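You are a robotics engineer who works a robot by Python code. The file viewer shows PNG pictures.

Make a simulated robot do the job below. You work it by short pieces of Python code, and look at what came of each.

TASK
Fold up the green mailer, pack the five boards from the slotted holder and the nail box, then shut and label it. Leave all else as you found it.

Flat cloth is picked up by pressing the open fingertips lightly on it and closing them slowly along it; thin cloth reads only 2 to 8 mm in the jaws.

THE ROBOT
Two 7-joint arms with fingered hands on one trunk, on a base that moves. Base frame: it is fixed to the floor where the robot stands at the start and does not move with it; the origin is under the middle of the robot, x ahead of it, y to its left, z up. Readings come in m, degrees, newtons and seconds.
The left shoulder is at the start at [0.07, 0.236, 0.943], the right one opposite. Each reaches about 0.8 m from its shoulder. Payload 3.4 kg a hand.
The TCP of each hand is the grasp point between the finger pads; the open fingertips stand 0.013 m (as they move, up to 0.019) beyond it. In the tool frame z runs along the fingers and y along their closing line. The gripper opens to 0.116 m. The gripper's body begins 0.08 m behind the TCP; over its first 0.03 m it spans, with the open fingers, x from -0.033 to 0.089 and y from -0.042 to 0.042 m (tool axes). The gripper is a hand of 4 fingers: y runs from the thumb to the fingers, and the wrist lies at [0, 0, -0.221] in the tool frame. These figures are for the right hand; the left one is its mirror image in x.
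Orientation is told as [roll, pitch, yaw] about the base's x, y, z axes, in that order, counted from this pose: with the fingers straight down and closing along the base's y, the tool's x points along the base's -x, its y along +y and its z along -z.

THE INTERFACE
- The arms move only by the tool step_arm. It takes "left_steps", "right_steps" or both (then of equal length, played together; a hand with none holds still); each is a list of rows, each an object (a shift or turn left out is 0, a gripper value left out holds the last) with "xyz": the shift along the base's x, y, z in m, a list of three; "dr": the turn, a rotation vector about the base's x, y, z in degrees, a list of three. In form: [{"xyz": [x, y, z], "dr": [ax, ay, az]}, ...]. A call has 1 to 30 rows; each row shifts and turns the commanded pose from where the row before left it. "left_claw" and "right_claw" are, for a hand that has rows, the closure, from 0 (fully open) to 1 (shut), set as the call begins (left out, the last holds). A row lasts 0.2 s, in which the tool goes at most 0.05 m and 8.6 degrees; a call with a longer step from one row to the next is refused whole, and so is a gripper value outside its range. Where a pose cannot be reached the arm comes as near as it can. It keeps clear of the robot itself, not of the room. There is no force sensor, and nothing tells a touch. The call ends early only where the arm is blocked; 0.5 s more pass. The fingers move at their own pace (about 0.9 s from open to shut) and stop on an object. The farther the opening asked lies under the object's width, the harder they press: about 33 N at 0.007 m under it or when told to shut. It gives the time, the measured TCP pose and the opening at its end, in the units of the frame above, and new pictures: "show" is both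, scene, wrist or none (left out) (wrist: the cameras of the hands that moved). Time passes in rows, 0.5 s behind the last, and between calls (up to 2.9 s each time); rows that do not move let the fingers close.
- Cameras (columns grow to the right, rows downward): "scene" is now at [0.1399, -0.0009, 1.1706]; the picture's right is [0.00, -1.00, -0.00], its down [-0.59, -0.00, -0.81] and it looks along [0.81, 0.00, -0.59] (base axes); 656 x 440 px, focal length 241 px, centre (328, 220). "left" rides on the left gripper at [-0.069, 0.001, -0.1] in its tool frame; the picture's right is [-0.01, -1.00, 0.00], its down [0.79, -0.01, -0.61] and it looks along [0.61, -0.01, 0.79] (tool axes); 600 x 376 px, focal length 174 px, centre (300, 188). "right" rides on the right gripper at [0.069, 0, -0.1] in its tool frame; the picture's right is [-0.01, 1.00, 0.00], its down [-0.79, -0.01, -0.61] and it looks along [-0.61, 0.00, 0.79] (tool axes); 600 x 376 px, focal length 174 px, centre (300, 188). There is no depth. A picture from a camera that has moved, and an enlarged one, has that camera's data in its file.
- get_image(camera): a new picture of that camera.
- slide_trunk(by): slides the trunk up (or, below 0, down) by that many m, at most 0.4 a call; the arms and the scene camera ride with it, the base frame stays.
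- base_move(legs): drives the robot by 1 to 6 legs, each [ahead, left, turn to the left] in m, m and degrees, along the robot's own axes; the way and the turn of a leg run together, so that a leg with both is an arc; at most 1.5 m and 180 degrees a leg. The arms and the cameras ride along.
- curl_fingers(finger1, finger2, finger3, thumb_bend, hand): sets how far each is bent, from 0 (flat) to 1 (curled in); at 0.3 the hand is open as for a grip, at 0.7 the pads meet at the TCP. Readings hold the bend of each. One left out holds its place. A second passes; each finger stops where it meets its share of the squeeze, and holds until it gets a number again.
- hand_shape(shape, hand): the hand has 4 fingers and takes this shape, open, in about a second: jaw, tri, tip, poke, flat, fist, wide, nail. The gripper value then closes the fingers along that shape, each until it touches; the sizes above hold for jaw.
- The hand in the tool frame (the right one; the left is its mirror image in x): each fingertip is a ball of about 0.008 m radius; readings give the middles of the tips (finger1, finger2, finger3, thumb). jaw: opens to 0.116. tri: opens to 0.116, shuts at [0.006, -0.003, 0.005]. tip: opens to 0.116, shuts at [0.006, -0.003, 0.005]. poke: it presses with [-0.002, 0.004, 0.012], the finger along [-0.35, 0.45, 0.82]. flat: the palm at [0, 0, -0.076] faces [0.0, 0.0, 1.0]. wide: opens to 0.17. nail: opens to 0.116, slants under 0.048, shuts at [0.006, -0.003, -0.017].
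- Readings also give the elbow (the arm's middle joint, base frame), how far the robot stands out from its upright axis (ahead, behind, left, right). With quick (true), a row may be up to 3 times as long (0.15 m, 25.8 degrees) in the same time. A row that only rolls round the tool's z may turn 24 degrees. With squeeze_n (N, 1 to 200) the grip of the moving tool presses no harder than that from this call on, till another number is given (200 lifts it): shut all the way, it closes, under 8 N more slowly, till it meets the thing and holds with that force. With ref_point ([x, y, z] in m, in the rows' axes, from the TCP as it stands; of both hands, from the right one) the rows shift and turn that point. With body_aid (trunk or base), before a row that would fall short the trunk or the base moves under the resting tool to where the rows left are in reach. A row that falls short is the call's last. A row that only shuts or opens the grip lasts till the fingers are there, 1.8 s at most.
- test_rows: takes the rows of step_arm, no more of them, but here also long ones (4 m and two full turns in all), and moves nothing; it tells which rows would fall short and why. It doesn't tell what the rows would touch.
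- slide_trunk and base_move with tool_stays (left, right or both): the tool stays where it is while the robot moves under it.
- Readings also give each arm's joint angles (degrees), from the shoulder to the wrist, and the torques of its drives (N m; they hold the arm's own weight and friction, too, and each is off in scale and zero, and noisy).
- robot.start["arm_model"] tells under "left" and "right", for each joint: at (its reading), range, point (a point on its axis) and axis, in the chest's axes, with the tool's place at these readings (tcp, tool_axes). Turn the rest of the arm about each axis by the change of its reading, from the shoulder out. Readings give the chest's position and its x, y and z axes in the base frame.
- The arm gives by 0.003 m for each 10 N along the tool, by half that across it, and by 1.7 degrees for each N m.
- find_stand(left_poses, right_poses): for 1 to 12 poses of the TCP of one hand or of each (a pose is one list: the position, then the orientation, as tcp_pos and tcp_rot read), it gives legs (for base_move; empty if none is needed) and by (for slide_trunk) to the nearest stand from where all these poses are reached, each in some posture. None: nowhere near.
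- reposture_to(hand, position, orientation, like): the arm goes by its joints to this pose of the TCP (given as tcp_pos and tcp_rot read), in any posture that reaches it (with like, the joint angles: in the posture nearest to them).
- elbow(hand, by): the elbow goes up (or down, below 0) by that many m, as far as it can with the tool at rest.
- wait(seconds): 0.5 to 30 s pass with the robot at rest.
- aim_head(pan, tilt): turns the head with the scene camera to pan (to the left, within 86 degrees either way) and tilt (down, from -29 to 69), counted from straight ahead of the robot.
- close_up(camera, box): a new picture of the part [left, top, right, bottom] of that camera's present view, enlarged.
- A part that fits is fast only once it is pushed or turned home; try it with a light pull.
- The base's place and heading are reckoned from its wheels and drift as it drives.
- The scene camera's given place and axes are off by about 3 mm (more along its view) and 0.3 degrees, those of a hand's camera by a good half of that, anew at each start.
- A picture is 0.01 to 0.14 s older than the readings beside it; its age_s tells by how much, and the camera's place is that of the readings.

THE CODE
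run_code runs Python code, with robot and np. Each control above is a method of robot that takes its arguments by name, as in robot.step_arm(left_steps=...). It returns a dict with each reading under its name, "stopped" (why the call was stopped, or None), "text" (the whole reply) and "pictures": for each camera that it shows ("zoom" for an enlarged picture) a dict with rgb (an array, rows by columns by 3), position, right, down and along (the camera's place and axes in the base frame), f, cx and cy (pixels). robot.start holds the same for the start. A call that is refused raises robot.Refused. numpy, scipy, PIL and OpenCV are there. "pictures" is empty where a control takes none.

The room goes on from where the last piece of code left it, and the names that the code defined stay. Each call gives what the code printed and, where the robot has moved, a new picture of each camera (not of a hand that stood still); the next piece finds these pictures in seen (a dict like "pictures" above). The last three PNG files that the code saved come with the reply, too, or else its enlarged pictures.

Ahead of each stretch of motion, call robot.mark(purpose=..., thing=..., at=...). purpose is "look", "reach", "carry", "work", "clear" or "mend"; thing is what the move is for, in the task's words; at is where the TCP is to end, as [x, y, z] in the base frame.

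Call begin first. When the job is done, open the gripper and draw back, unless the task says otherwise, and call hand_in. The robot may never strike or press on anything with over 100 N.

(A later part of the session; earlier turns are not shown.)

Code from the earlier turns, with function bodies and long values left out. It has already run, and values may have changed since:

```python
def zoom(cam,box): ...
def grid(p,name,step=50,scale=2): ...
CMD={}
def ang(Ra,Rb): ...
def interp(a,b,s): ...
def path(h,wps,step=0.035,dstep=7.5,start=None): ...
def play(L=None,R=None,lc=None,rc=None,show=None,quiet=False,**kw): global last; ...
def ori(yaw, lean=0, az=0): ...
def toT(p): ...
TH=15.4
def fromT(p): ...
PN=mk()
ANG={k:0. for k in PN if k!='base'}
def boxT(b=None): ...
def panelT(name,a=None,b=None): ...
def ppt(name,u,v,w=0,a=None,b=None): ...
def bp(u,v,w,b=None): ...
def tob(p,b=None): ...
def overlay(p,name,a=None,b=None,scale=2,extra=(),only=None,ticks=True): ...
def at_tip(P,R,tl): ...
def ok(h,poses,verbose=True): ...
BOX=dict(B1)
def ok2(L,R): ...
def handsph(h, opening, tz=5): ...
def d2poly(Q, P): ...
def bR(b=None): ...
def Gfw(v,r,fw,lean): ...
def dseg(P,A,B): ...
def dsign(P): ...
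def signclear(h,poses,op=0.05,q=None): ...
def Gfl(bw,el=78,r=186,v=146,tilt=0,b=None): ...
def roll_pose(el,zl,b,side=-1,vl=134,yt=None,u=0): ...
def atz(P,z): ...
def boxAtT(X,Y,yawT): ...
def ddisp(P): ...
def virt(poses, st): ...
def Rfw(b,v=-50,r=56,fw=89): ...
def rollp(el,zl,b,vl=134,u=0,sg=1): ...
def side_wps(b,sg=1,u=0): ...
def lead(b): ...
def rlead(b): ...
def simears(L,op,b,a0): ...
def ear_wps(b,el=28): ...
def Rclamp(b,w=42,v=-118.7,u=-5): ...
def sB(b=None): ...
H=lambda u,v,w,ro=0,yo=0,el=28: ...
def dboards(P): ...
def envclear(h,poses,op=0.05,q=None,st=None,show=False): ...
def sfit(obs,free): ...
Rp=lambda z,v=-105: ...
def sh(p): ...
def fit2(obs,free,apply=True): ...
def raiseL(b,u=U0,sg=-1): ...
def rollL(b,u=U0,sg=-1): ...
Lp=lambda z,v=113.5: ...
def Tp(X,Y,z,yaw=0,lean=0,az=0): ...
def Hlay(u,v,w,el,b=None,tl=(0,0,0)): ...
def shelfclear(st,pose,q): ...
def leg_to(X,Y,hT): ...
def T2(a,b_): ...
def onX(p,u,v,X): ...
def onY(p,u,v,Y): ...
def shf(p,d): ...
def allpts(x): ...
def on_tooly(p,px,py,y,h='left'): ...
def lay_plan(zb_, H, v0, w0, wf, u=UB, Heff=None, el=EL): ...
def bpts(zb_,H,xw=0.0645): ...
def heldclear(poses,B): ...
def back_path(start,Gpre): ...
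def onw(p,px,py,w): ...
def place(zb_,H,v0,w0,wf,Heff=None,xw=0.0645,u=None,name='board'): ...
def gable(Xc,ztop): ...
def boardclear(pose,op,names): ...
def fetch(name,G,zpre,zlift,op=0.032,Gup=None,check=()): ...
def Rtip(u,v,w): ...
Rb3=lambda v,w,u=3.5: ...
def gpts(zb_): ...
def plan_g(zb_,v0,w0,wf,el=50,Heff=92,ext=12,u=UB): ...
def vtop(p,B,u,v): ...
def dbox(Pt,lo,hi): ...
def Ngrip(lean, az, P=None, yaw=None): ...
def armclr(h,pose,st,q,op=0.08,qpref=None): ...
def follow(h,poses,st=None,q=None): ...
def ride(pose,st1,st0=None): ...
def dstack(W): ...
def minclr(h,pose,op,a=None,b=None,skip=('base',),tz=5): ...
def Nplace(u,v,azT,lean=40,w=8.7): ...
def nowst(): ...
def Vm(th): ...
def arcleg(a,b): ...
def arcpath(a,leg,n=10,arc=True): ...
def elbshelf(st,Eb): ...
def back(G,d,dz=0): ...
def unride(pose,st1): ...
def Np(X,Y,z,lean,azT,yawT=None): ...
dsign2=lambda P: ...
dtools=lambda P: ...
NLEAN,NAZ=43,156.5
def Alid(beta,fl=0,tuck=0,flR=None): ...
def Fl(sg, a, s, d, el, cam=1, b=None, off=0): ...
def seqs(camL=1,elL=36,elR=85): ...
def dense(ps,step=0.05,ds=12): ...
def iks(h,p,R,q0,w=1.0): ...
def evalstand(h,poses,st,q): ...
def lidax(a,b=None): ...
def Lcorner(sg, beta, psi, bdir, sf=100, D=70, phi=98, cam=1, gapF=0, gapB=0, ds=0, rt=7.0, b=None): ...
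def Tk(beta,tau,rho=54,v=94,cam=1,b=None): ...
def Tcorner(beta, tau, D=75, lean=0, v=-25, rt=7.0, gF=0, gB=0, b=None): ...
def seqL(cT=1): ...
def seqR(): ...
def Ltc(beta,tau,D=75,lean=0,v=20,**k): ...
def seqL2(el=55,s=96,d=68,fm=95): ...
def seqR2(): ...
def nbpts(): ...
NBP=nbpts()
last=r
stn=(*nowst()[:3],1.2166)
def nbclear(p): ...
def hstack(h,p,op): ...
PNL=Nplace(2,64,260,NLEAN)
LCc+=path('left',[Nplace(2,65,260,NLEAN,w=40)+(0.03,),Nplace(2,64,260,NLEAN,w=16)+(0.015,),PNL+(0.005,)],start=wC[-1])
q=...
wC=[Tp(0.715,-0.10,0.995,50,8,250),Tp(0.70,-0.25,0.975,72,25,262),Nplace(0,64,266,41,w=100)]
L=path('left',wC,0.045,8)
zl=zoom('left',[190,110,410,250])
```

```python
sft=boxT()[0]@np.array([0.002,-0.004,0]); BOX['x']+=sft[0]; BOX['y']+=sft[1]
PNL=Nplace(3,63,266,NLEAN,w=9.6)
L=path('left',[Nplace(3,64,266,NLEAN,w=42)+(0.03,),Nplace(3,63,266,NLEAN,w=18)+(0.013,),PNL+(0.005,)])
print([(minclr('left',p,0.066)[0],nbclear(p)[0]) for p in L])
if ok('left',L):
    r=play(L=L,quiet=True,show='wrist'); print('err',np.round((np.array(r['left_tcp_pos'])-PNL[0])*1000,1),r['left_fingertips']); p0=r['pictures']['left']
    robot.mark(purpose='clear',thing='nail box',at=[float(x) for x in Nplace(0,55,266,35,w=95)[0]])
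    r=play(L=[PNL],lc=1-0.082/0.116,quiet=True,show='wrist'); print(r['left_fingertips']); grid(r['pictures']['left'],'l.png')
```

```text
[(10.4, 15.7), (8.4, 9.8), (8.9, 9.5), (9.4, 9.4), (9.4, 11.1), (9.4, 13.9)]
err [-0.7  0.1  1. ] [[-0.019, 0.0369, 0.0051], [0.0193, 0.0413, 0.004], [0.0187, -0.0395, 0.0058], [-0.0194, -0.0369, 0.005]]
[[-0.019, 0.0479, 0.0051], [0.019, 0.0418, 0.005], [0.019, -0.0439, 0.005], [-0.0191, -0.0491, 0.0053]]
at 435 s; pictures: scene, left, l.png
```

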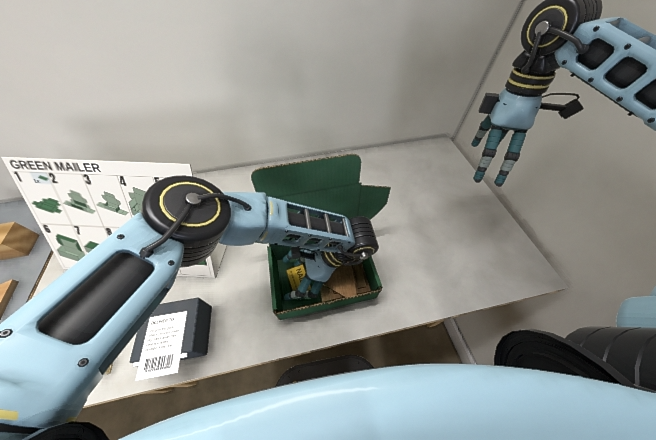

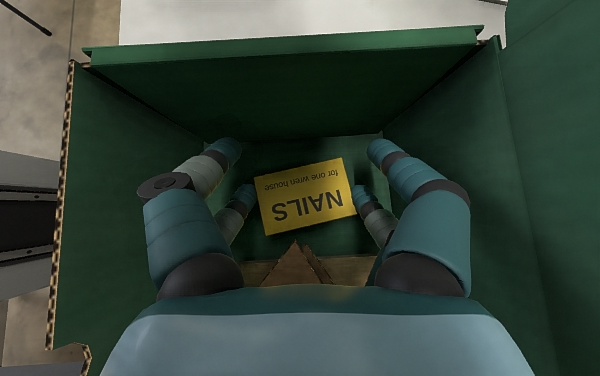

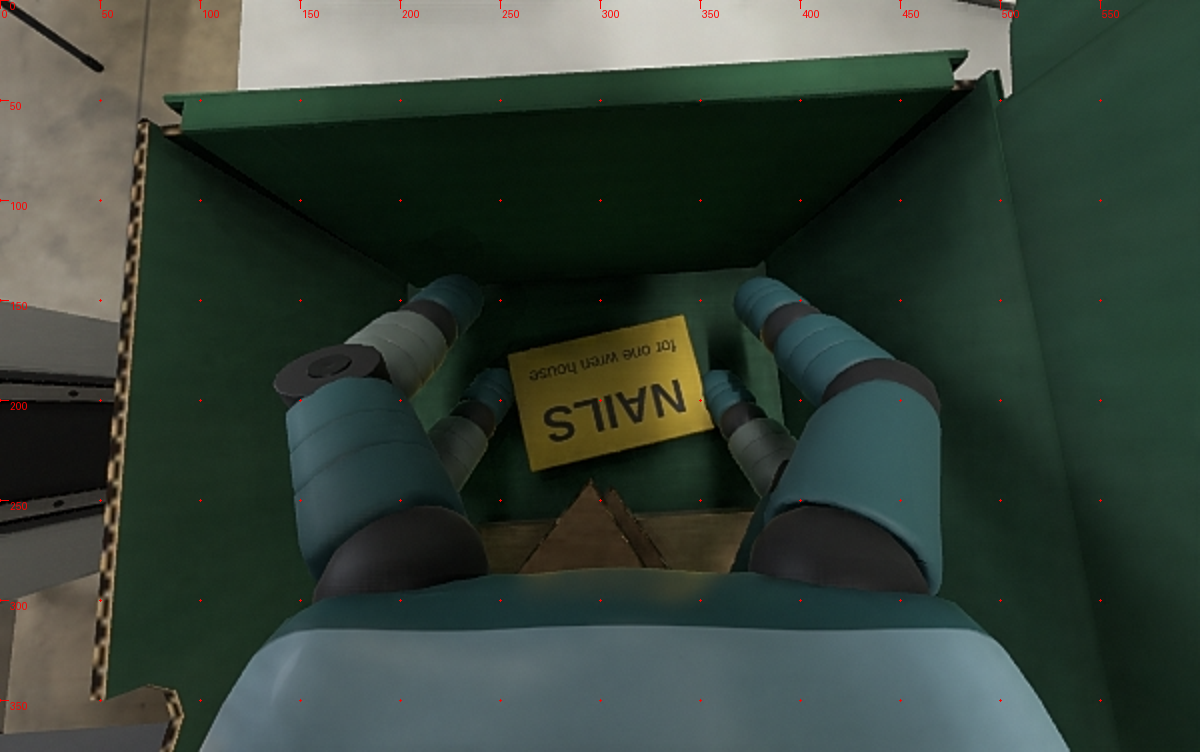

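```python
def pushang(h,pose,op,key,a,a0=0,r0=1.0,amax=170):
    S,N=handsph(h,op); W=pose[0]+S[:,:3]@pose[1].T; a=dict(a)
    for t in np.arange(a0,amax,1.0):
        a[key]=t; R,tt=panelT(key,a); d=(d2poly((W-tt)@R,np.array(PN[key][2])/1000)-S[:,3])*1000
        if d.min()>-r0: return t,N[d.argmin()],round(float(d.min()),1)
    return None,'',0
B0_=180-ANG['bw']-ANG['lid']
GL=Fl(1,Alid(B0_),90,52,50); preL=back(GL,0.05)
wL=[Nplace(2,60,266,NLEAN,w=30)+(0.014,),Nplace(0,52,266,38,w=100)+(0.035,),(bp(15,120,165),bR()@ori(88,5,270)),(bp(55,205,215),interp((GL[0],bR()@ori(90)),GL,0.7)[1]),preL]
LL=path('left',wL,0.045,8)+path('left',[GL],0.018,start=preL)
q=np.array(last['left_joint angles'])
for i,p in enumerate(LL):
    q,e,c,d,E,Wr=armclr('left',p,stn,q,op=0.082); print(i,np.round(tob(p[0])),'e%.3f'%e,c[0],np.round(q),minclr('left',p,0.082),minclr('left',p,0.04))
def Rtk(t,rho=58,D=72,v=-45,lean=0):
    a=Alid(B0_,0,t); F=ppt('tuck',315+rho,v,-10,a); R=bR()@ori(90,lean,180); y=R[:,1]*(-1 if R[:,1]@bR()[:,0]>0 else 1)
    return at_tip(F-y*D/2000,R,(0,0,0.005))
t=0
for tt in (-25,-15,0,20,40,60,80,100,115,125):
    P=Rtk(tt); t,nm,d=pushang('right',P,0.056,'tuck',Alid(B0_),a0=t); print(tt,np.round(tob(P[0])),t,nm,d,minclr('right',P,0.056,Alid(B0_,0,t),skip=('tuck',)))
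```

```text
0 [ 3. 72. 36.] e0.000 0.17 [  82.  -17. -125.   70.  -88.  100.   88.] (10.4, 'iwL:f1tip') (11.8, 'iwL:f1tip')
1 [ 3. 70. 47.] e0.000 0.171 [  83.  -17. -124.   72.  -88.  101.   88.] (11.9, 'iwL:f1tip') (13.3, 'iwL:f1tip')
2 [ 2. 67. 81.] e0.000 0.174 [  88.  -13. -119.   79.  -86.  102.   90.] (15.3, 'iwL:f1tip') (16.8, 'iwL:f1tip')
3 [  1.  64. 116.] e0.000 0.179 [  93.  -10. -115.   84.  -83.  103.   91.] (28.8, 'lid:thprox') (33.1, 'lid:thprox')
4 [  4.  75. 126.] e0.000 0.168 [  96.   -2. -112.   93.  -84.   99.   92.] (26.5, 'lid:thprox') (30.9, 'lid:thprox')
5 [  6.  86. 135.] e0.000 0.156 [  97.    6. -110.  101.  -85.   95.   92.] (24.2, 'lid:thprox') (28.6, 'lid:thprox')
6 [  9.  98. 145.] e0.000 0.146 [  99.   14. -108.  107.  -86.   90.   91.] (21.9, 'lid:thprox') (26.3, 'lid:thprox')
7 [ 12. 109. 155.] e0.000 0.135 [ 100.   22. -107.  113.  -87.   86.   89.] (19.5, 'flL:thprox') (23.9, 'flL:thprox')
8 [ 15. 120. 165.] e0.000 0.126 [ 100.   31. -105.  118.  -87.   82.   86.] (16.8, 'flL:thprox') (21.3, 'flL:thprox')
9 [ 23. 137. 175.] e0.000 0.109 [ 100.   40. -103.  121.  -86.   79.   80.] (9.7, 'flL:thmid') (13.5, 'flL:thprox')
10 [ 31. 154. 185.] e0.000 0.094 [  99.   49. -102.  122.  -84.   75.   74.] (2.8, 'flL:thmid') (9.7, 'flL:f3prox')
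11 [ 39. 171. 195.] e0.000 0.079 [  98.   57. -100.  123.  -80.   72.   66.] (-2.2, 'flL:f3mid') (9.9, 'flL:f3mid')
12 [ 47. 188. 205.] e0.000 0.066 [ 97.  64. -98. 121. -75.  70.  58.] (-8.0, 'flL:f3tip') (10.3, 'flL:f3mid')
13 [ 55. 205. 215.] e0.000 0.056 [ 95.  69. -97. 119. -68.  68.  49.] (9.3, 'flL:f3tip') (12.8, 'flL:f3tip')
14 [ 77. 201. 214.] e0.000 0.037 [ 93.  68. -96. 113. -63.  65.  42.] (24.0, 'flL:f3tip') (10.3, 'flL:f3tip')
15 [ 99. 197. 213.] e0.000 0.017 [ 90.  66. -95. 106. -56.  63.  34.] (42.0, 'flL:f2tip') (23.6, 'flL:f2tip')
16 [ 98. 187. 201.] e0.000 0.015 [ 88.  65. -96. 106. -57.  61.  35.] (38.6, 'flL:f2tip') (17.7, 'flL:f2tip')
17 [ 97. 176. 188.] e0.000 0.016 [ 87.  63. -97. 106. -58.  58.  35.] (38.7, 'flL:f2tip') (17.7, 'flL:f2tip')
18 [ 96. 165. 175.] e0.000 0.022 [ 86.  61. -98. 106. -60.  56.  36.] (38.3, 'flL:f1tip') (17.3, 'flL:f1tip')
-25 [173. -45. 284.] 0.0 f2mid 7.9 (49.2, 'lid:f2tip')
-15 [164. -45. 290.] 0.0 f2mid 1.8 (49.7, 'lid:f2tip')
0 [150. -45. 296.] 7.0 f1mid -0.8 (50.4, 'lid:f2tip')
20 [130. -45. 298.] 21.0 f1mid -1.0 (50.9, 'lid:f1tip')
40 [110. -45. 292.] 21.0 f2mid 1.0 (50.9, 'lid:f2tip')
60 [ 94. -45. 281.] 21.0 f1mid 20.0 (41.8, 'lid:f3tip')
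80 [ 82. -45. 264.] 21.0 f3tip 13.7 (21.4, 'lid:f3tip')
100 [ 77. -45. 244.] 21.0 f3tip 3.2 (3.6, 'lid:f3tip')
115 [ 77. -45. 229.] 27.0 body -1.0 (3.9, 'lid:f3tip')
125 [ 80. -45. 219.] 125.0 f1tip -1.0 (7.5, 'lid:f3tip')
at 435 s; pictures: none, as the robot has not moved
```

```python
t=0; DR_=78
for tt in range(-20,127,5):
    P=Rtk(tt,D=DR_); t,nm,d=pushang('right',P,(DR_-16)/1000,'tuck',Alid(B0_),a0=t)
    if tt%20==0 or tt==125: print(tt,np.round(tob(P[0])),t,nm,d,minclr('right',P,(DR_-16)/1000,Alid(B0_,0,t),skip=('tuck',)))
def Sweep(sg,phi,psi,bdir,D,use,beta=None,s=100,d=50,rt=7.0,gap=0):
    # use='front': the leading front tip pushes the flap; 'back': the leading back tip does
    beta=B0_ if beta is None else beta
    R,h0=lidax(Alid(beta)); e1,e2,e3=R[:,0],sg*R[:,1],R[:,2]; ps,ph=np.radians(psi),np.radians(phi); o=3+rt+gap
    F=h0+(s*e1+(110+d*np.cos(ph)+o*np.sin(ph))*e2+(d*np.sin(ph)-o*np.cos(ph))*e3)/1000
    y=np.cos(ps)*e3+np.sin(ps)*e2; M=F+y*D/2000*(1 if use=='back' else -1)
    bd=boxT()[0]@np.array([bdir[0],sg*bdir[1],bdir[2]]); z=-(bd-y*(bd@y)); z/=np.linalg.norm(z)
    x=np.cross(y,z); outw=1 if x@e2>0 else -1; x=x*outw*(-1 if sg>0 else 1); Rr=np.c_[x,np.cross(z,x),z]
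    return at_tip(M,Rr,(-0.019 if x@e2>0 else 0.019,0,0.005))
print('right sweep'); f=-2
for ph in range(-25,100,3):
    P=Sweep(-1,ph,10+12*max(ph,0)/98,(0.15,0.66,0.73),DR_,'front',s=95,d=52+9*max(ph,0)/98); f,nm,d=pushang('right',P,(DR_-16)/1000,'flR',Alid(B0_,0,66),a0=f)
    if (ph+25)%15==0 or ph==98: print(ph,np.round(tob(P[0])),f,nm,d,minclr('right',P,(DR_-16)/1000,Alid(B0_,0,66,f),skip=('flR',)))
print('left sweep'); f=0; DL_=62
for ph in range(-1,100,3):
    P=Sweep(1,ph,32*max(ph,0)/98,(0.07+0.1*max(ph,0)/98,0.64,0.76),DL_,'back',s=103,d=40+6*max(ph,0)/98); f,nm,d=pushang('left',P,(DL_-16)/1000,'flL',Alid(B0_,0,66),a0=f)
    if (ph+1)%15==0 or ph==98: print(ph,np.round(tob(P[0])),f,nm,d,minclr('left',P,(DL_-16)/1000,Alid(B0_,f,66),skip=('flL',)),armclr('left',P,stn,q,op=0.046)[2][0])
print(np.round(tob(GL[0])),ang(GL[1],Sweep(1,0,0,(0.07,0.64,0.76),19,'back',s=104,d=40)[1]),np.round(tob(Sweep(1,0,0,(0.07,0.64,0.76),19,'back',s=104,d=40)[0])))
```

```text
-20 [172. -45. 288.] 0.0 f1mid 6.8 (49.4, 'lid:f1tip')
0 [153. -45. 296.] 7.0 f1mid 0.2 (50.4, 'lid:f1tip')
20 [133. -45. 298.] 21.0 f2mid -0.3 (50.9, 'lid:f2tip')
40 [113. -45. 292.] 40.0 f1tip -1.0 (50.9, 'lid:f2tip')
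60 [ 96. -45. 281.] 61.0 f1tip 0.0 (45.4, 'lid:thtip')
80 [ 85. -45. 264.] 80.0 f1tip -1.0 (25.0, 'lid:thtip')
100 [ 80. -45. 244.] 100.0 f1tip -1.0 (9.2, 'lid:thtip')
120 [ 82. -45. 224.] 120.0 f2tip -1.0 (11.5, 'lid:thtip')
125 [ 83. -45. 219.] 125.0 f2tip -1.0 (13.5, 'lid:thtip')
right sweep
-25 [ 166. -163.  161.] -2.0 f2mid 10.9 (43.3, 'lid:f2tip')
-10 [ 154. -170.  162.] -2.0 f2mid -0.3 (44.0, 'lid:f2tip')
5 [ 140. -173.  163.] 8.0 f2mid -0.4 (45.2, 'lid:f2tip')
20 [ 126. -173.  165.] 21.0 f2tip -0.1 (46.8, 'lid:f2tip')
35 [ 112. -168.  166.] 36.0 f2tip -0.0 (48.1, 'lid:f2tip')
50 [  99. -160.  167.] 51.0 f2tip -0.0 (33.5, 'lid:f3tip')
65 [  88. -148.  168.] 66.0 f2tip 0.0 (16.8, 'lid:f3tip')
80 [  79. -134.  169.] 80.0 f2tip -1.0 (5.7, 'lid:f3tip')
95 [  75. -117.  169.] 96.0 f2tip 0.1 (0.1, 'lid:f3tip')
98 [  74. -113.  169.] 98.0 f2tip -1.0 (-0.5, 'lid:f3tip')
left sweep
-1 [ 74. 168. 178.] 0.0 f3tip -0.3 (32.6, 'lid:f3tip') 0.038
14 [ 65. 172. 179.] 15.0 f3tip -0.3 (34.1, 'lid:f3tip') 0.043
29 [ 55. 174. 180.] 30.0 f3tip -0.3 (35.0, 'lid:f3tip') 0.049
44 [ 46. 173. 180.] 45.0 f3tip -0.3 (35.8, 'lid:f3tip') 0.058
59 [ 39. 168. 181.] 59.0 f3tip -1.0 (36.0, 'lid:f3mid') 0.068
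74 [ 34. 161. 182.] 75.0 f3tip -0.2 (31.1, 'lid:f3mid') 0.067
89 [ 31. 152. 182.] 89.0 f3tip -1.0 (20.4, 'lid:f3prox') 0.058
98 [ 31. 145. 182.] 98.0 f3tip -1.0 (13.3, 'lid:f3prox') 0.051
[ 96. 165. 175.] 0.018040314932164167 [ 95. 168. 177.]
at 435 s; pictures: none, as the robot has not moved
```

```python
preL=back(GL,0.048)
wL=[Nplace(2,60,266,NLEAN,w=30)+(0.014,),Nplace(0,52,266,38,w=100)+(0.035,)]
L1=path('left',wL,0.045,8)
wL2=[(bp(12,120,165),bR()@ori(88,5,270)),(bp(50,208,218),interp((GL[0],bR()@ori(90)),GL,0.7)[1]),preL]
L2=path('left',wL2,0.045,8.2,start=L1[-1])
R0_=Rtk(-20,D=DR_)
Rr=path('right',[(bp(182,-215,298),bR()@ori(82,3,0)),R0_],0.03,8)
R1,R2=Rr[:len(L1)],Rr[len(L1):]
print(len(L1),len(L2),len(Rr),min(minclr('left',p,0.082) for p in L1+L2[:2]),min(minclr('left',p,0.04) for p in L2[2:]),min(minclr('right',p,0.062) for p in R2),min(minclr('right',p,0.116) for p in R1))
tk=[Rtk(t,D=DR_) for t in np.linspace(-20,125,13)[1:]]
print([x[2] for x in follow('right',Rr+tk)][::4])
if ok2(L1+L2,Rr) and ok('right',Rr+tk):
    robot.mark(purpose='reach',thing='lid flaps and tuck of the mailer',at=[float(x) for x in GL[0]])
    r=robot.hand_shape(shape='jaw',hand='right'); last=r
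    r=play(L=L1,R=R1,rc=1-0.062/0.116,quiet=True)
    if not r['stopped']:
        r=play(L=L2,R=R2,lc=1-0.04/0.116,show='both')
        overlay(r['pictures']['left'],'l.png',only=['flL','lid','tuck','roL']); overlay(r['pictures']['right'],'r.png',only=['tuck','lid','flR']); print(r['right_fingertips'])
```

```text
4 12 13 (10.4, 'iwL:f1tip') (10.4, 'flL:f3tip') (6.8, 'tuck:f1mid') (97.8, 'flR:f2tip')
[np.float64(0.034), np.float64(0.035), np.float64(0.035), np.float64(0.035), np.float64(0.035), np.float64(0.035), np.float64(0.035)]
right right hand would fall short: row 21, 22, 23, 24, 25 (row 21: the arm would meet the other arm; short by 0.008 m and 0.0 degrees; the last pose is in reach with the trunk moved by -0.1 m; with body_aid the robot looks for a place from which the rows are in reac
at 435 s; pictures: scene
```

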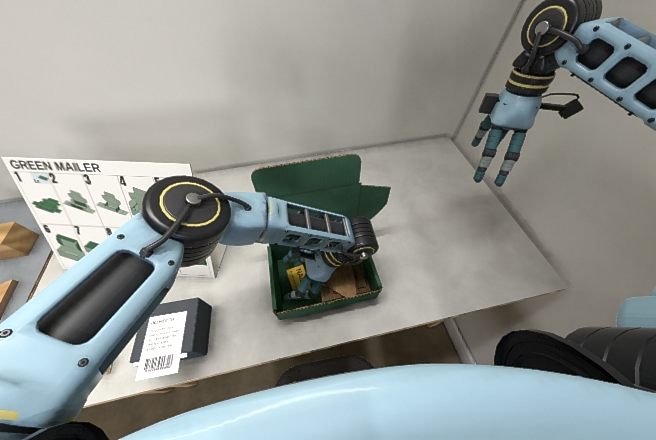

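```python
Lall=L1+L2; Rall=Rr+[Rr[-1]]*(len(Lall)-len(Rr))+tk
if ok2(Lall+[GL],Rall):
    robot.mark(purpose='reach',thing='lid flaps and tuck of the mailer',at=[float(x) for x in GL[0]])
    r=robot.hand_shape(shape='jaw',hand='right'); last=r
    r=play(L=L1,R=R1,rc=1-0.062/0.116,quiet=True)
    if not r['stopped']:
        r=play(L=L2,R=R2,lc=1-0.04/0.116,show='both')
        overlay(r['pictures']['left'],'l.png',only=['flL','lid','tuck','roL']); overlay(r['pictures']['right'],'r.png',only=['tuck','lid','flR']); print(r['right_fingertips'])
```

```text
t 441.4 stopped None
left [0.8281 0.008  1.0151] [6.6, 39.5, 109.7] err mm [-1.4  2.9 -0.5] deg 0.3 open 0.0398 elb [0.5187, 0.2562, 1.2084] q [88.4, 67.2, -93.0, 106.5, -56.7, 64.4, 34.3]
right [ 0.9637 -0.2101  1.0911] [0.1, -0.2, 105.3] err mm [-0.6 -2.3 -0.2] deg 0.3 open 0.0618 elb [0.8184, -0.4761, 1.2627] q [100.8, 20.5, -88.0, 73.9, -81.8, 98.1, 51.9]
chest [0.4301, -0.2521, 1.2145]
[[0.0189, 0.0398, 0.005], [-0.0197, 0.0398, 0.0049], [-0.0193, -0.039, 0.0052], [0.0185, -0.0394, 0.0054]]
at 441 s; pictures: scene, right, left, l.png, r.png
```

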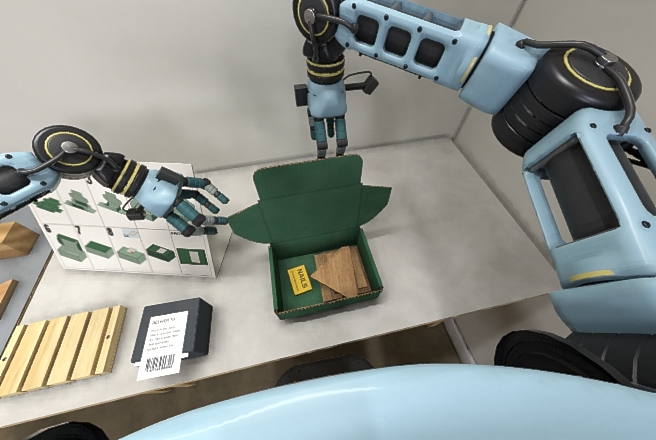

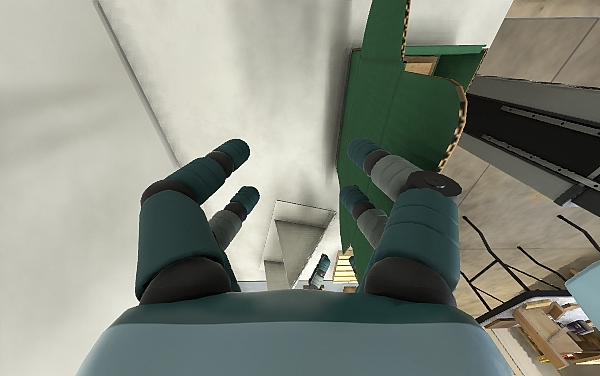

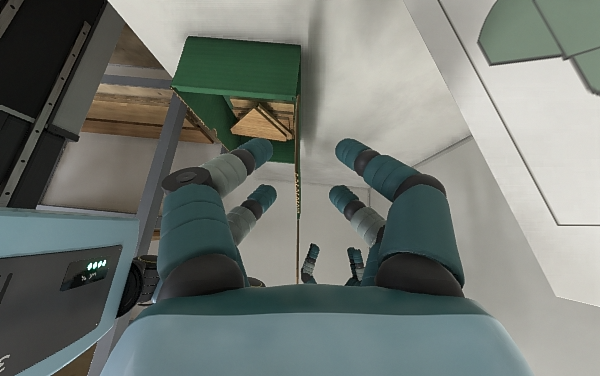

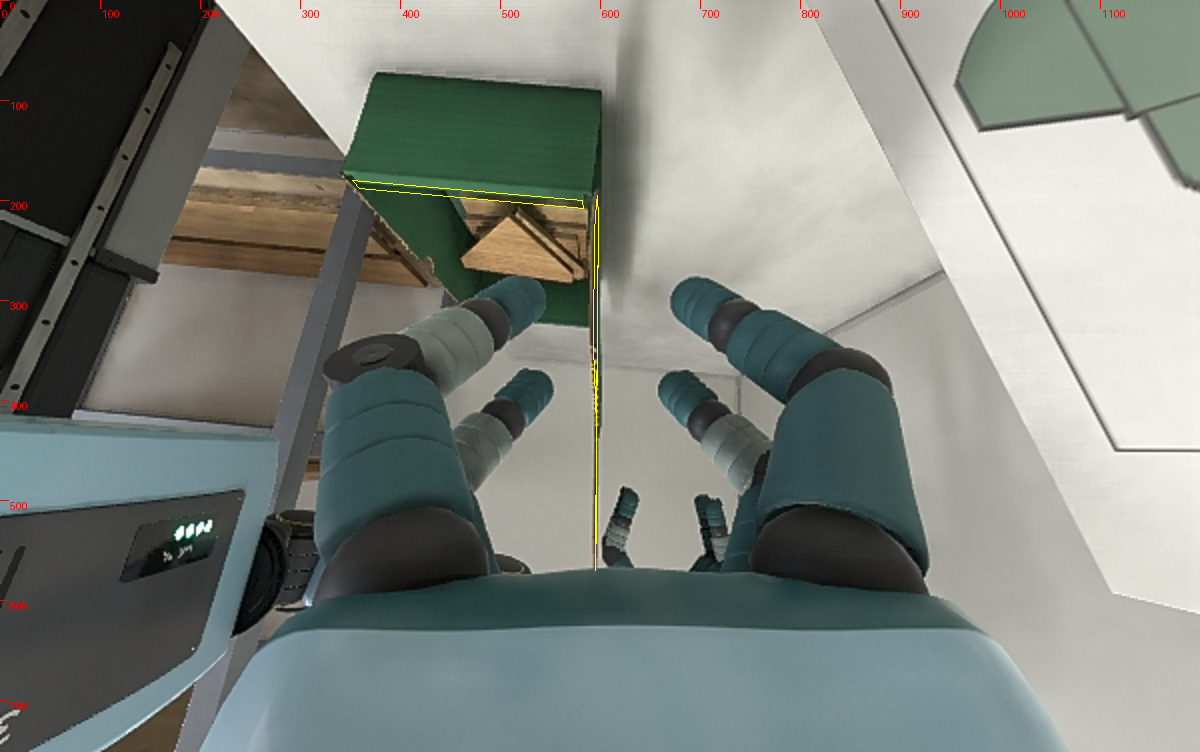

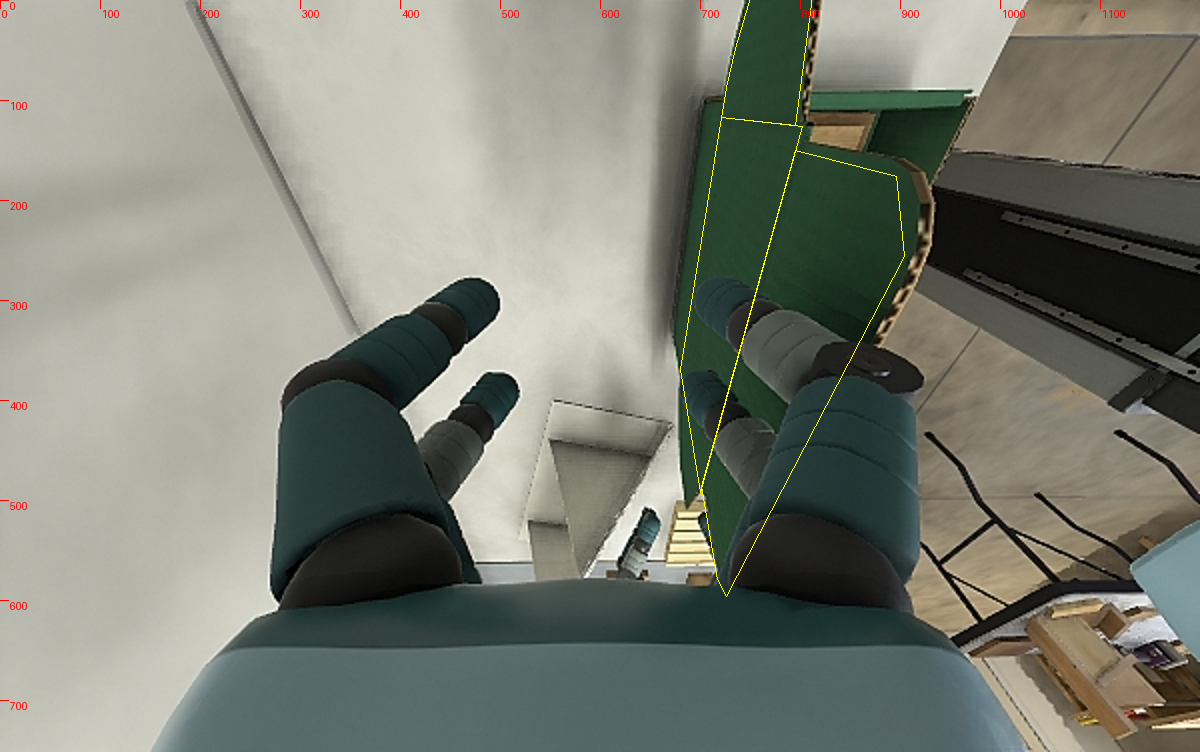

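```python
L=path('left',[GL],0.018)
r=play(L=L,quiet=True); print(np.round((np.array(r['left_tcp_pos'])-GL[0])*1000,1))
tk=[R0_]*2+[Rtk(t,D=DR_) for t in np.linspace(-20,125,13)[1:]]
if ok2([GL],tk):
    robot.mark(purpose='work',thing='tuck flap of the lid',at=[float(x) for x in tk[-1][0]])
    r=play(L=[GL],R=tk,lc=1.0,show='both'); print(r['left_fingertips'])
    a=Alid(B0_,0,125); overlay(r['pictures']['left'],'l.png',a=a,only=['flL','lid','tuck','roL']); overlay(r['pictures']['right'],'r.png',a=a,only=['tuck','lid','flR'])
```

```text
[ 1.4  0.2 -0.2]
t 447.9 stopped None
left [ 0.8357 -0.0243  0.9779] [6.4, 39.8, 109.1] err mm [ 1.1  1.2 -1. ] deg 0.5 open 0.0 elb [0.5394, 0.2518, 1.2013] q [86.4, 62.3, -97.0, 106.7, -59.5, 57.1, 35.5]
right [ 0.8785 -0.2338  1.0232] [0.4, -0.3, 105.6] err mm [-0.2 -2.3  0.5] deg 0.5 open 0.0621 elb [0.8122, -0.5353, 1.2373] q [96.2, 32.5, -91.4, 103.3, -84.2, 90.5, 68.1]
chest [0.4306, -0.2522, 1.2143]
[[-0.0188, 0.0068, 0.0053], [0.0188, 0.0093, 0.0036], [0.0188, -0.003, 0.0028], [-0.0184, -0.0045, 0.004]]
at 448 s; pictures: scene, right, left, l.png, r.png
```

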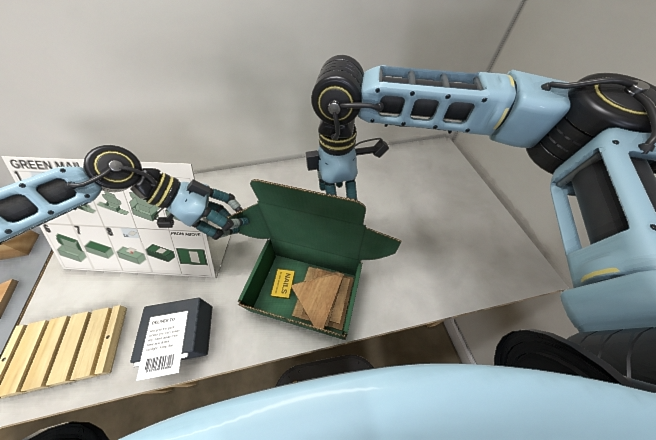

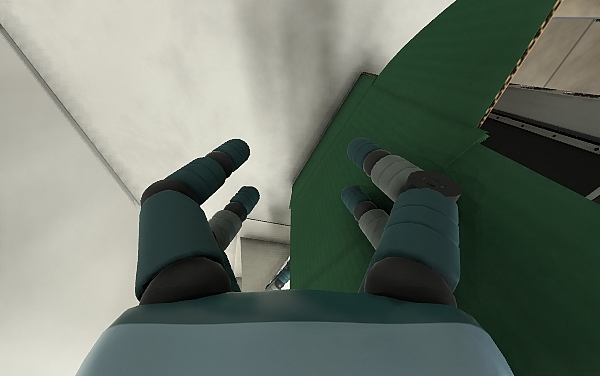

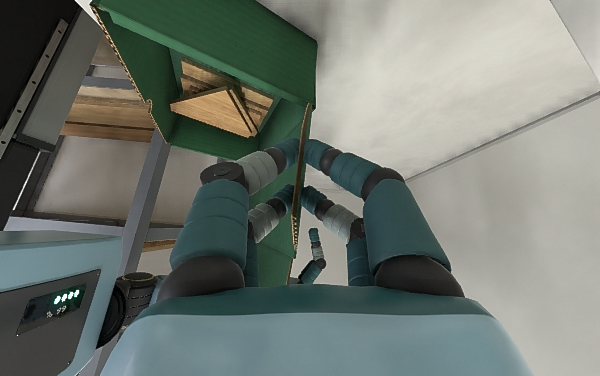

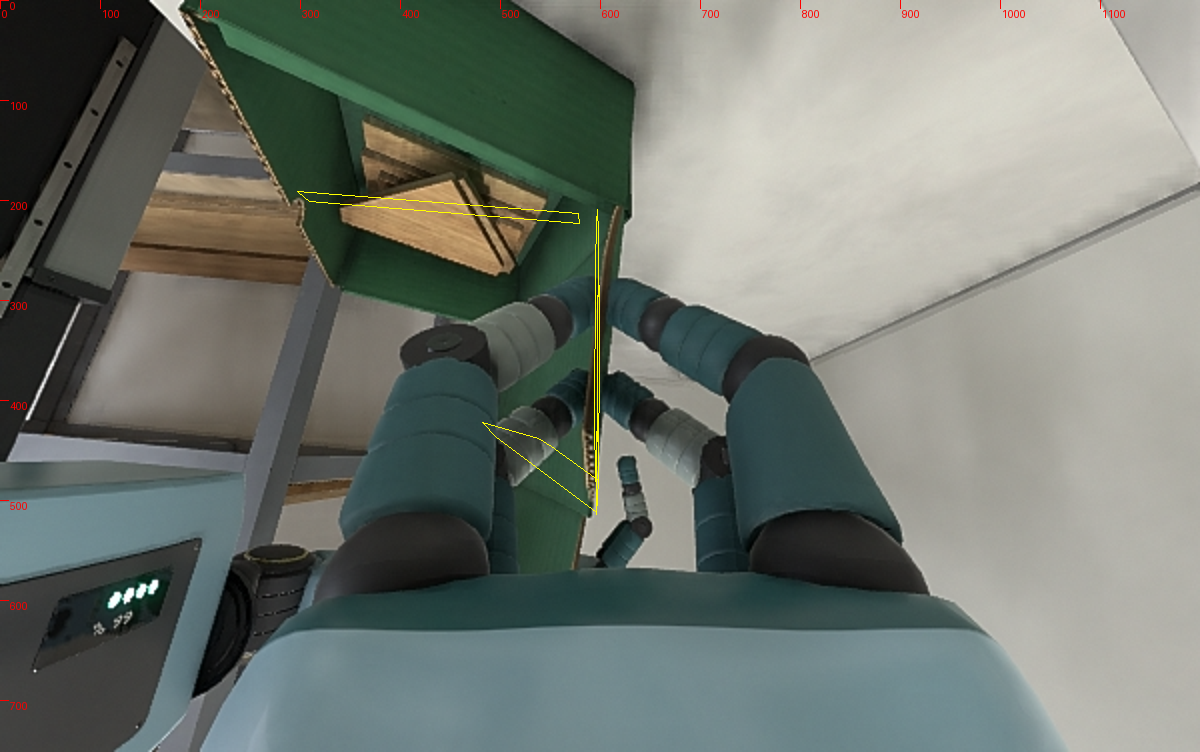

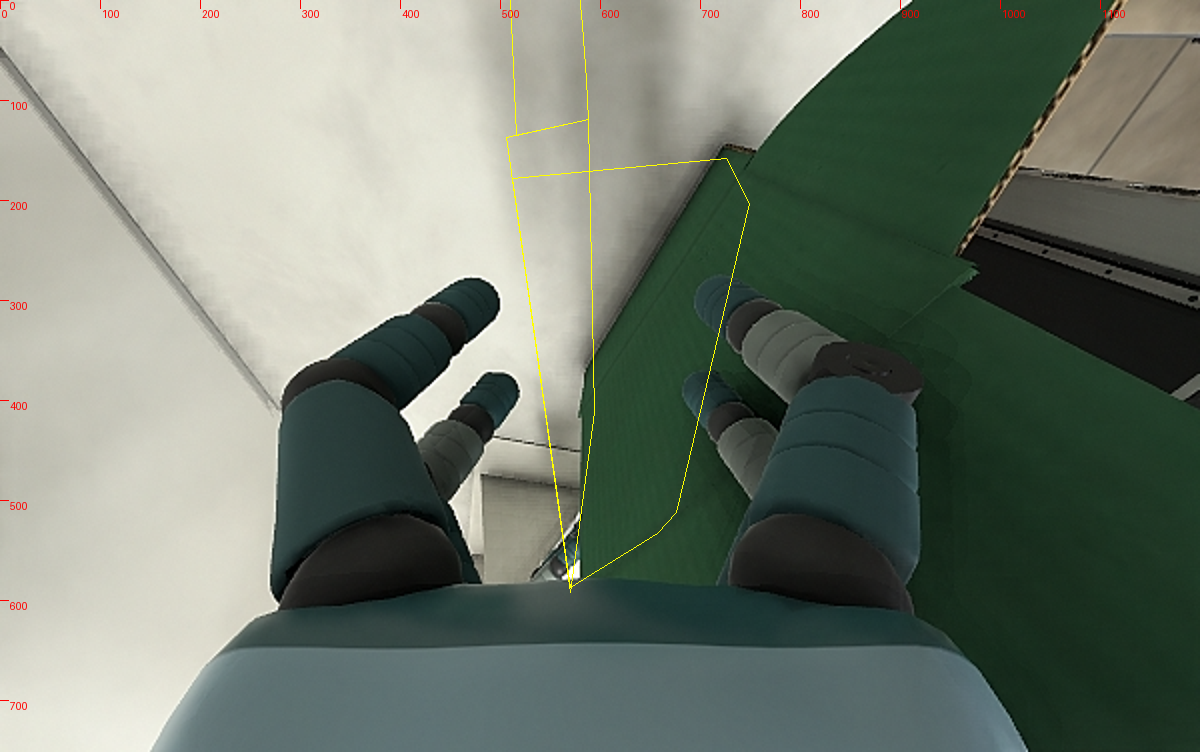

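```python
zs=zoom('scene',[205,160,415,350]); grid(zs,'z.png'); pl=seen['left']; pr=seen['right']
```

```text
at 448 s; pictures: z.png
```

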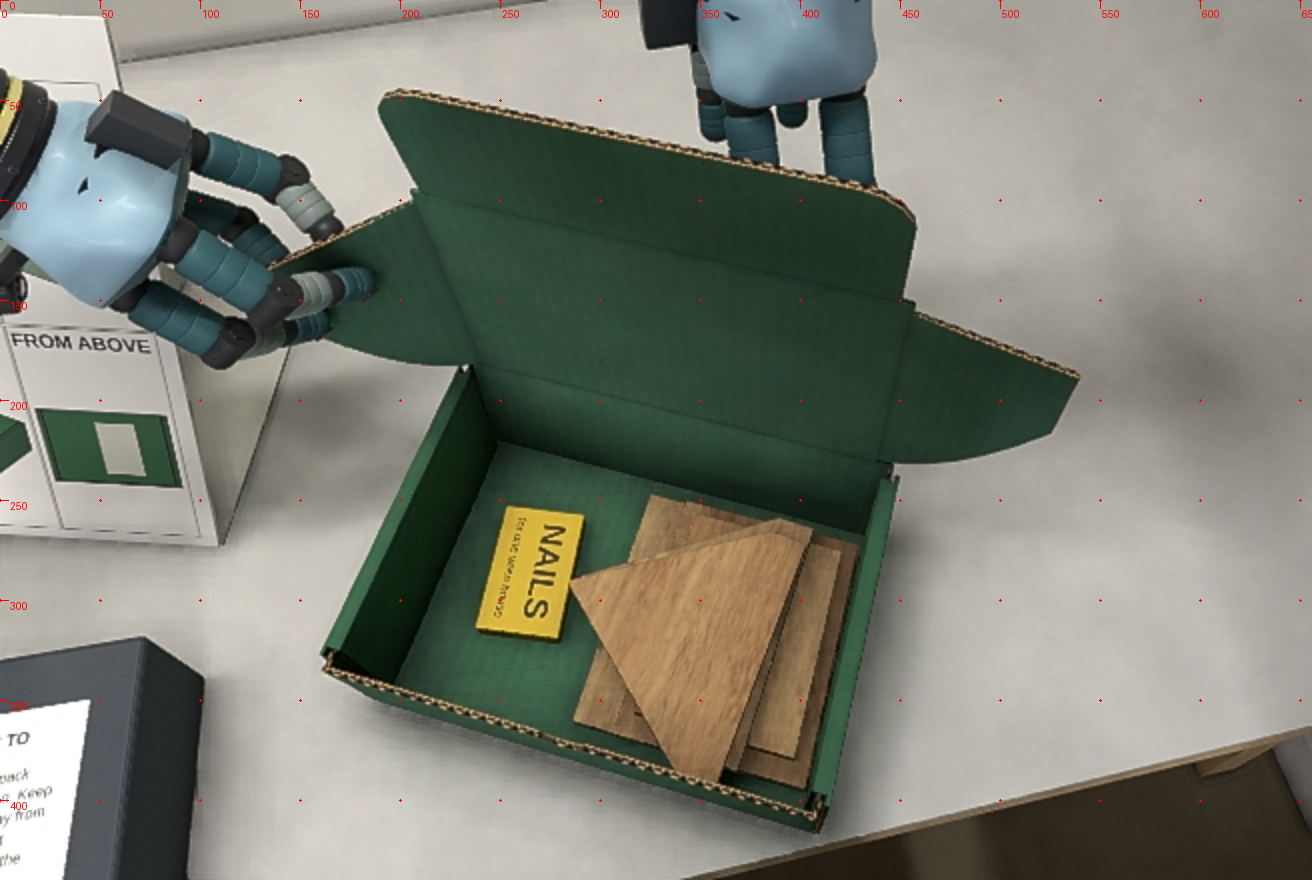

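```python
zq=sh(zs)
obs=[(zq,'fw',-161.5,119.5,327,668),(zq,'fw',-161.5,-119.5,820,818),(zq,'lid',162,110,478,366),(zq,'lid',162,-110,880,461),(zq,'lid',315,110,415,192),(zq,'lid',315,-110,914,303),
(zq,'flR',282,-181,1078,380),(zq,'flR',229,-181,1051,433),(zq,'tuck',392,90,397,97),(zq,'tuck',392,-90,893,200),(zq,'base',78.5,113,497,441),(zq,'flL',282,181,270,272)]
BOX['yaw']-=24; s_=fromT([-0.03,0.04,0]); BOX['x']+=s_[0]; BOX['y']+=s_[1]; ANG['flL']=-25; ANG['tuck']=10
a,b,_=fit2(obs,['x','y','yaw','lid','tuck','flL','flR'])
print(toT([BOX['x'],BOX['y'],0]),BOX['yaw']-TH,'beta',180-ANG['bw']-ANG['lid'])
print([np.round(toT(bp(u,v,0)),3) for u,v in ((-83,124),(-83,-124),(83,-124),(83,124))])
overlay(zq,'z.png',only=['lid','tuck','flL','flR','fw','bw','roL','roR']); overlay(pr,'r.png',only=['tuck','lid','flR','bw']); overlay(pl,'l.png',only=['flL','lid','fw','roL','roR'])
print(minclr('right',CMD['right'],0.062))
```

```text
{'x': 0.7437, 'y': -0.1659, 'yaw': -12.2, 'lid': 5.2, 'tuck': 8.2, 'flL': 30.6, 'flR': -2.0} res [2.3 2.1 2.7 1.  0.5 1.1 1.6 2.2 1.4 3.9 1.9 1.2]
[ 0.673  -0.3574  0.    ] -27.59048602787712 beta 88.90516496826766
[array([ 0.657, -0.209,  0.804]), array([ 0.542, -0.429,  0.804]), array([ 0.689, -0.506,  0.804]), array([ 0.804, -0.286,  0.804])]
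(-1.3, 'tuck:f2prox')
at 448 s; pictures: z.png, r.png, l.png
```

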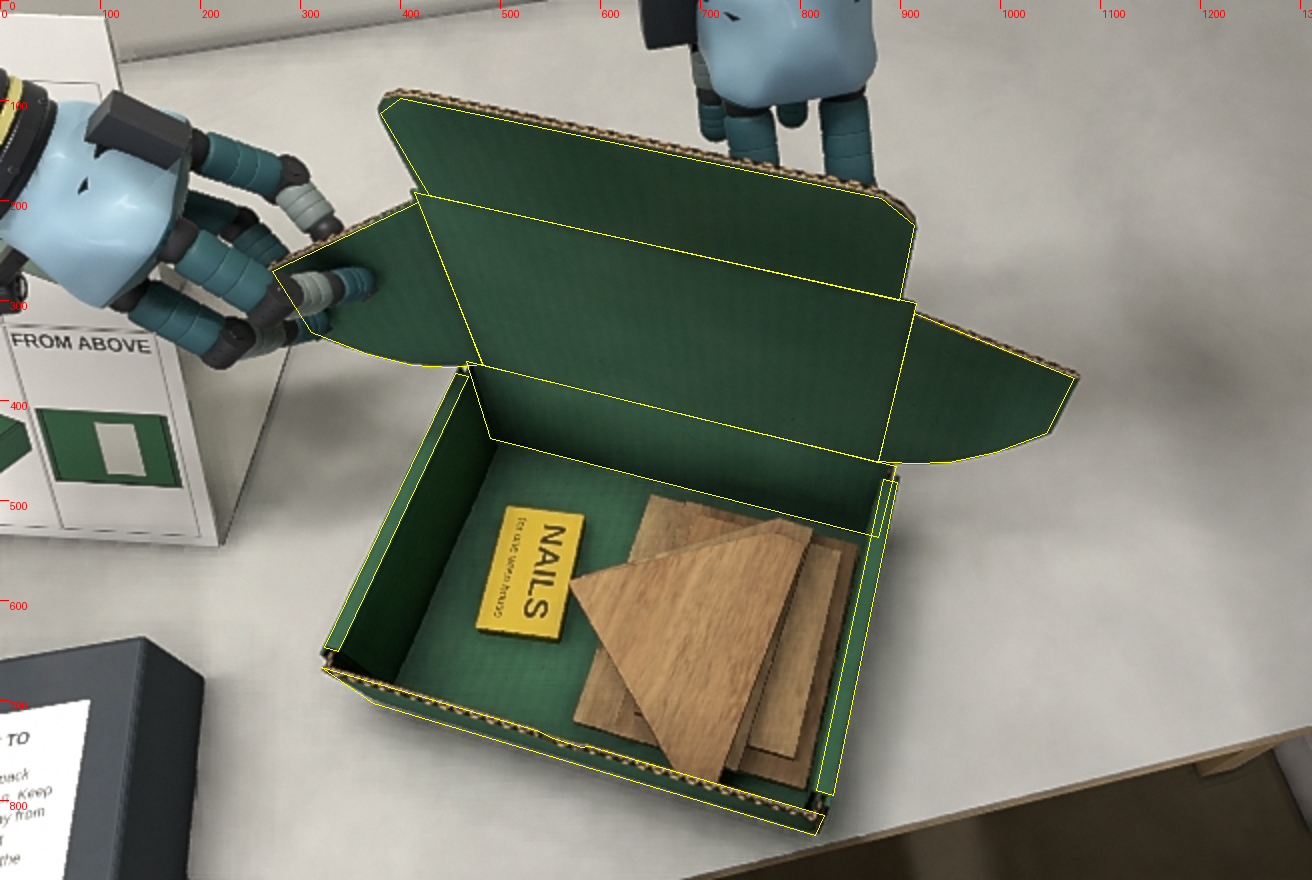

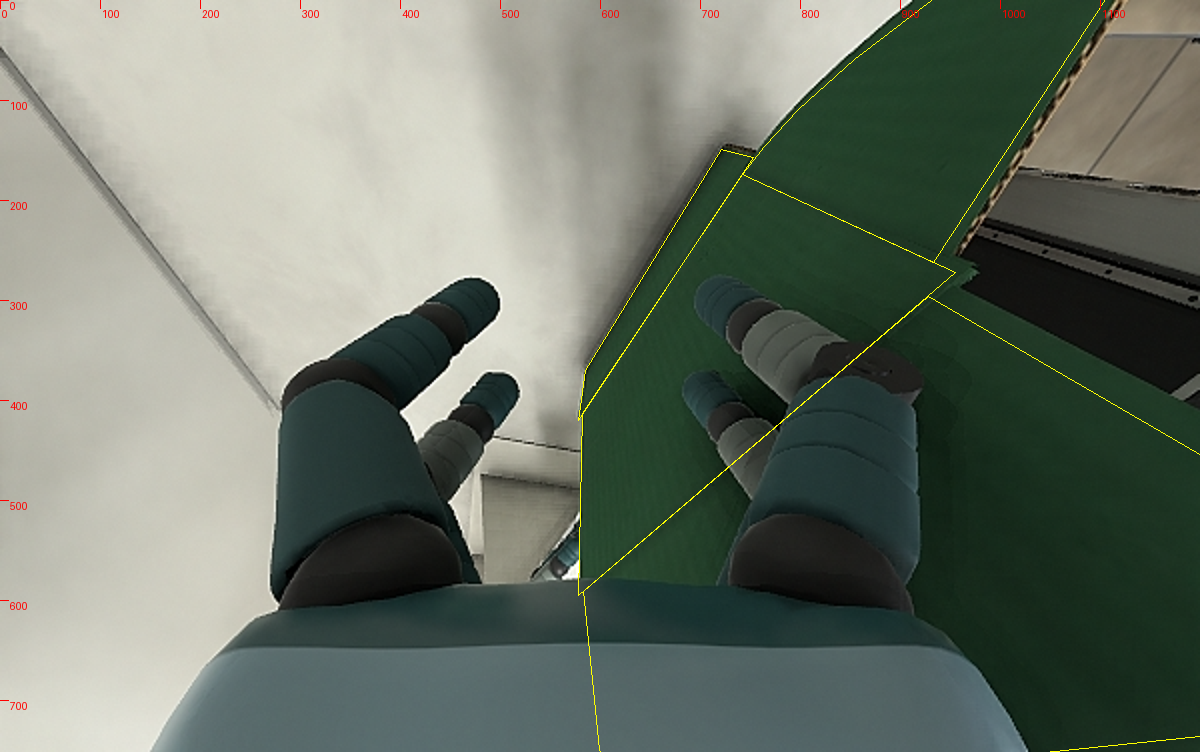

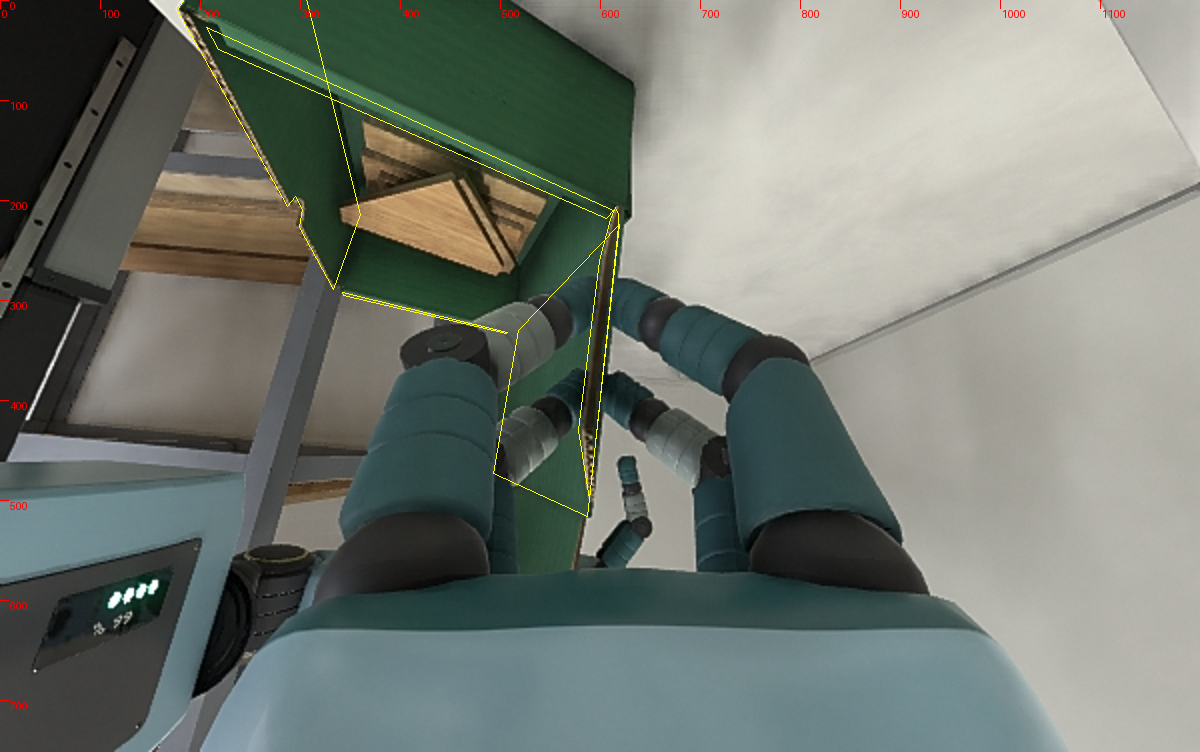

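```python
def BT(X,Y,yaw=0):
    b=dict(BOX); p=fromT([X,Y,0]); b['x'],b['y'],b['yaw']=p[0],p[1],TH+yaw; return b
def AL(beta,fl,flR=None,tuck=3): return Alid(beta,fl,tuck,flR)
for el,s,d in ((80,106,46),(84,106,47),(88,106,48)):
    print(el,[minclr('left',Fl(1,AL(be,f),s,d,el),0.003,AL(be,f),skip=('flL',)) for be,f in ((90,0),(90,93),(40,93),(35,93))])
def followseq(Xf,Yf,yaw,el,bend=40,X0=0.72):
    out=[]
    for f in (10,40,70,93): out.append((AL(92,f),BT(X0,Yf,yaw)))
    for t in np.linspace(0,1,6)[1:]: out.append((AL(92+(bend-92)*t,93),BT(X0+(Xf-X0)*t,Yf,yaw)))
    return [Fl(1,a,106,47,el,1,b) for a,b in out],[Fl(-1,a,106,47,el,1,b) for a,b in out]
qLn=last['left_joint angles']; qRn=[100,60,-94,100,-85,90,60]
for z in (1.215,1.33):
  for Xf in (0.84,0.90,0.96):
    for Yf in (-0.40,-0.46):
        st=(*nowst()[:3],z); Ls,Rs=followseq(Xf,Yf,0,84,X0=0.74)
        o=evalstand('right',Rs,st,qRn); l=evalstand('left',Ls,st,qLn)
        print(z,Xf,Yf,'R %.3f sh %.3f lim %.0f'%(o[:,0].max(),o[:,1].min(),o[:,2].min()),np.round(o[-1,3:10]),'| L %.3f lim %.0f'%(l[:,0].max(),l[:,2].min()),np.round(l[-1,3:10]))
```

```text
80 [(20.4, 'lid:f3tip'), (13.1, 'tuck:brk'), (2.4, 'roL:thtip'), (-8.0, 'roL:thtip')]
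84 [(14.0, 'tuck:brk'), (6.9, 'tuck:brk'), (2.3, 'roL:thtip'), (-8.0, 'roL:thtip')]
88 [(6.4, 'tuck:brk'), (1.7, 'tuck:brk'), (1.7, 'tuck:brk'), (-8.0, 'roL:thtip')]
1.215 0.84 -0.4 R 0.128 sh 0.035 lim 1 [  43.   53.  -81.  135. -163.   78.  171.] | L 0.143 lim 1 [  51.   39.  -90.  131. -163.   91.  171.]
1.215 0.84 -0.46 R 0.117 sh 0.030 lim 1 [  34.   65.  -71.  137. -163.   67.  171.] | L 0.138 lim 1 [  54.   26.  -93.  122. -163.   95.  171.]
1.215 0.9 -0.4 R 0.088 sh 0.035 lim 1 [  50.   48.  -81.  122. -163.   71.  171.] | L 0.105 lim 1 [  53.   37.  -86.  119. -163.   83.  171.]
1.215 0.9 -0.46 R 0.078 sh 0.035 lim 1 [  45.   59.  -75.  124. -163.   62.  171.] | L 0.105 lim 1 [  57.   24.  -89.  110. -163.   87.  171.]
1.215 0.96 -0.4 R 0.055 sh 0.035 lim 1 [  57.   42.  -83.  108. -163.   64.  171.] | L 0.072 lim 1 [  57.   33.  -84.  105. -163.   74.  171.]
1.215 0.96 -0.46 R 0.047 sh 0.035 lim 1 [  55.   52.  -81.  110. -163.   56.  171.] | L 0.075 lim 1 [  60.   21.  -87.   97. -163.   78.  171.]
1.33 0.84 -0.4 R 0.209 sh 0.034 lim 1 [  26.   48.  -78.  122. -163.   67.  171.] | L 0.217 lim 1 [  37.   38.  -91.  119. -163.   78.  171.]
1.33 0.84 -0.46 R 0.203 sh 0.027 lim 1 [  12.   54.  -61.  123. -163.   59.  171.] | L 0.205 lim 1 [  44.   26.  -97.  110. -163.   82.  171.]
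1.33 0.9 -0.4 R 0.167 sh 0.035 lim 1 [  34.   42.  -77.  108. -163.   61.  171.] | L 0.176 lim 1 [  40.   33.  -87.  106. -163.   71.  171.]
1.33 0.9 -0.46 R 0.163 sh 0.034 lim 1 [  24.   48.  -65.  110. -163.   54.  171.] | L 0.168 lim 1 [  46.   22.  -93.   98. -163.   74.  171.]
1.33 0.96 -0.4 R 0.130 sh 0.035 lim 1 [  42.   35.  -79.   93. -163.   54.  171.] | L 0.138 lim 1 [  45.   28.  -85.   92. -163.   63.  171.]
1.33 0.96 -0.46 R 0.129 sh 0.035 lim 1 [  36.   42.  -71.   95. -163.   47.  171.] | L 0.131 lim 1 [  50.   17.  -91.   83. -163.   65.  171.]
at 448 s; pictures: none, as the robot has not moved
```

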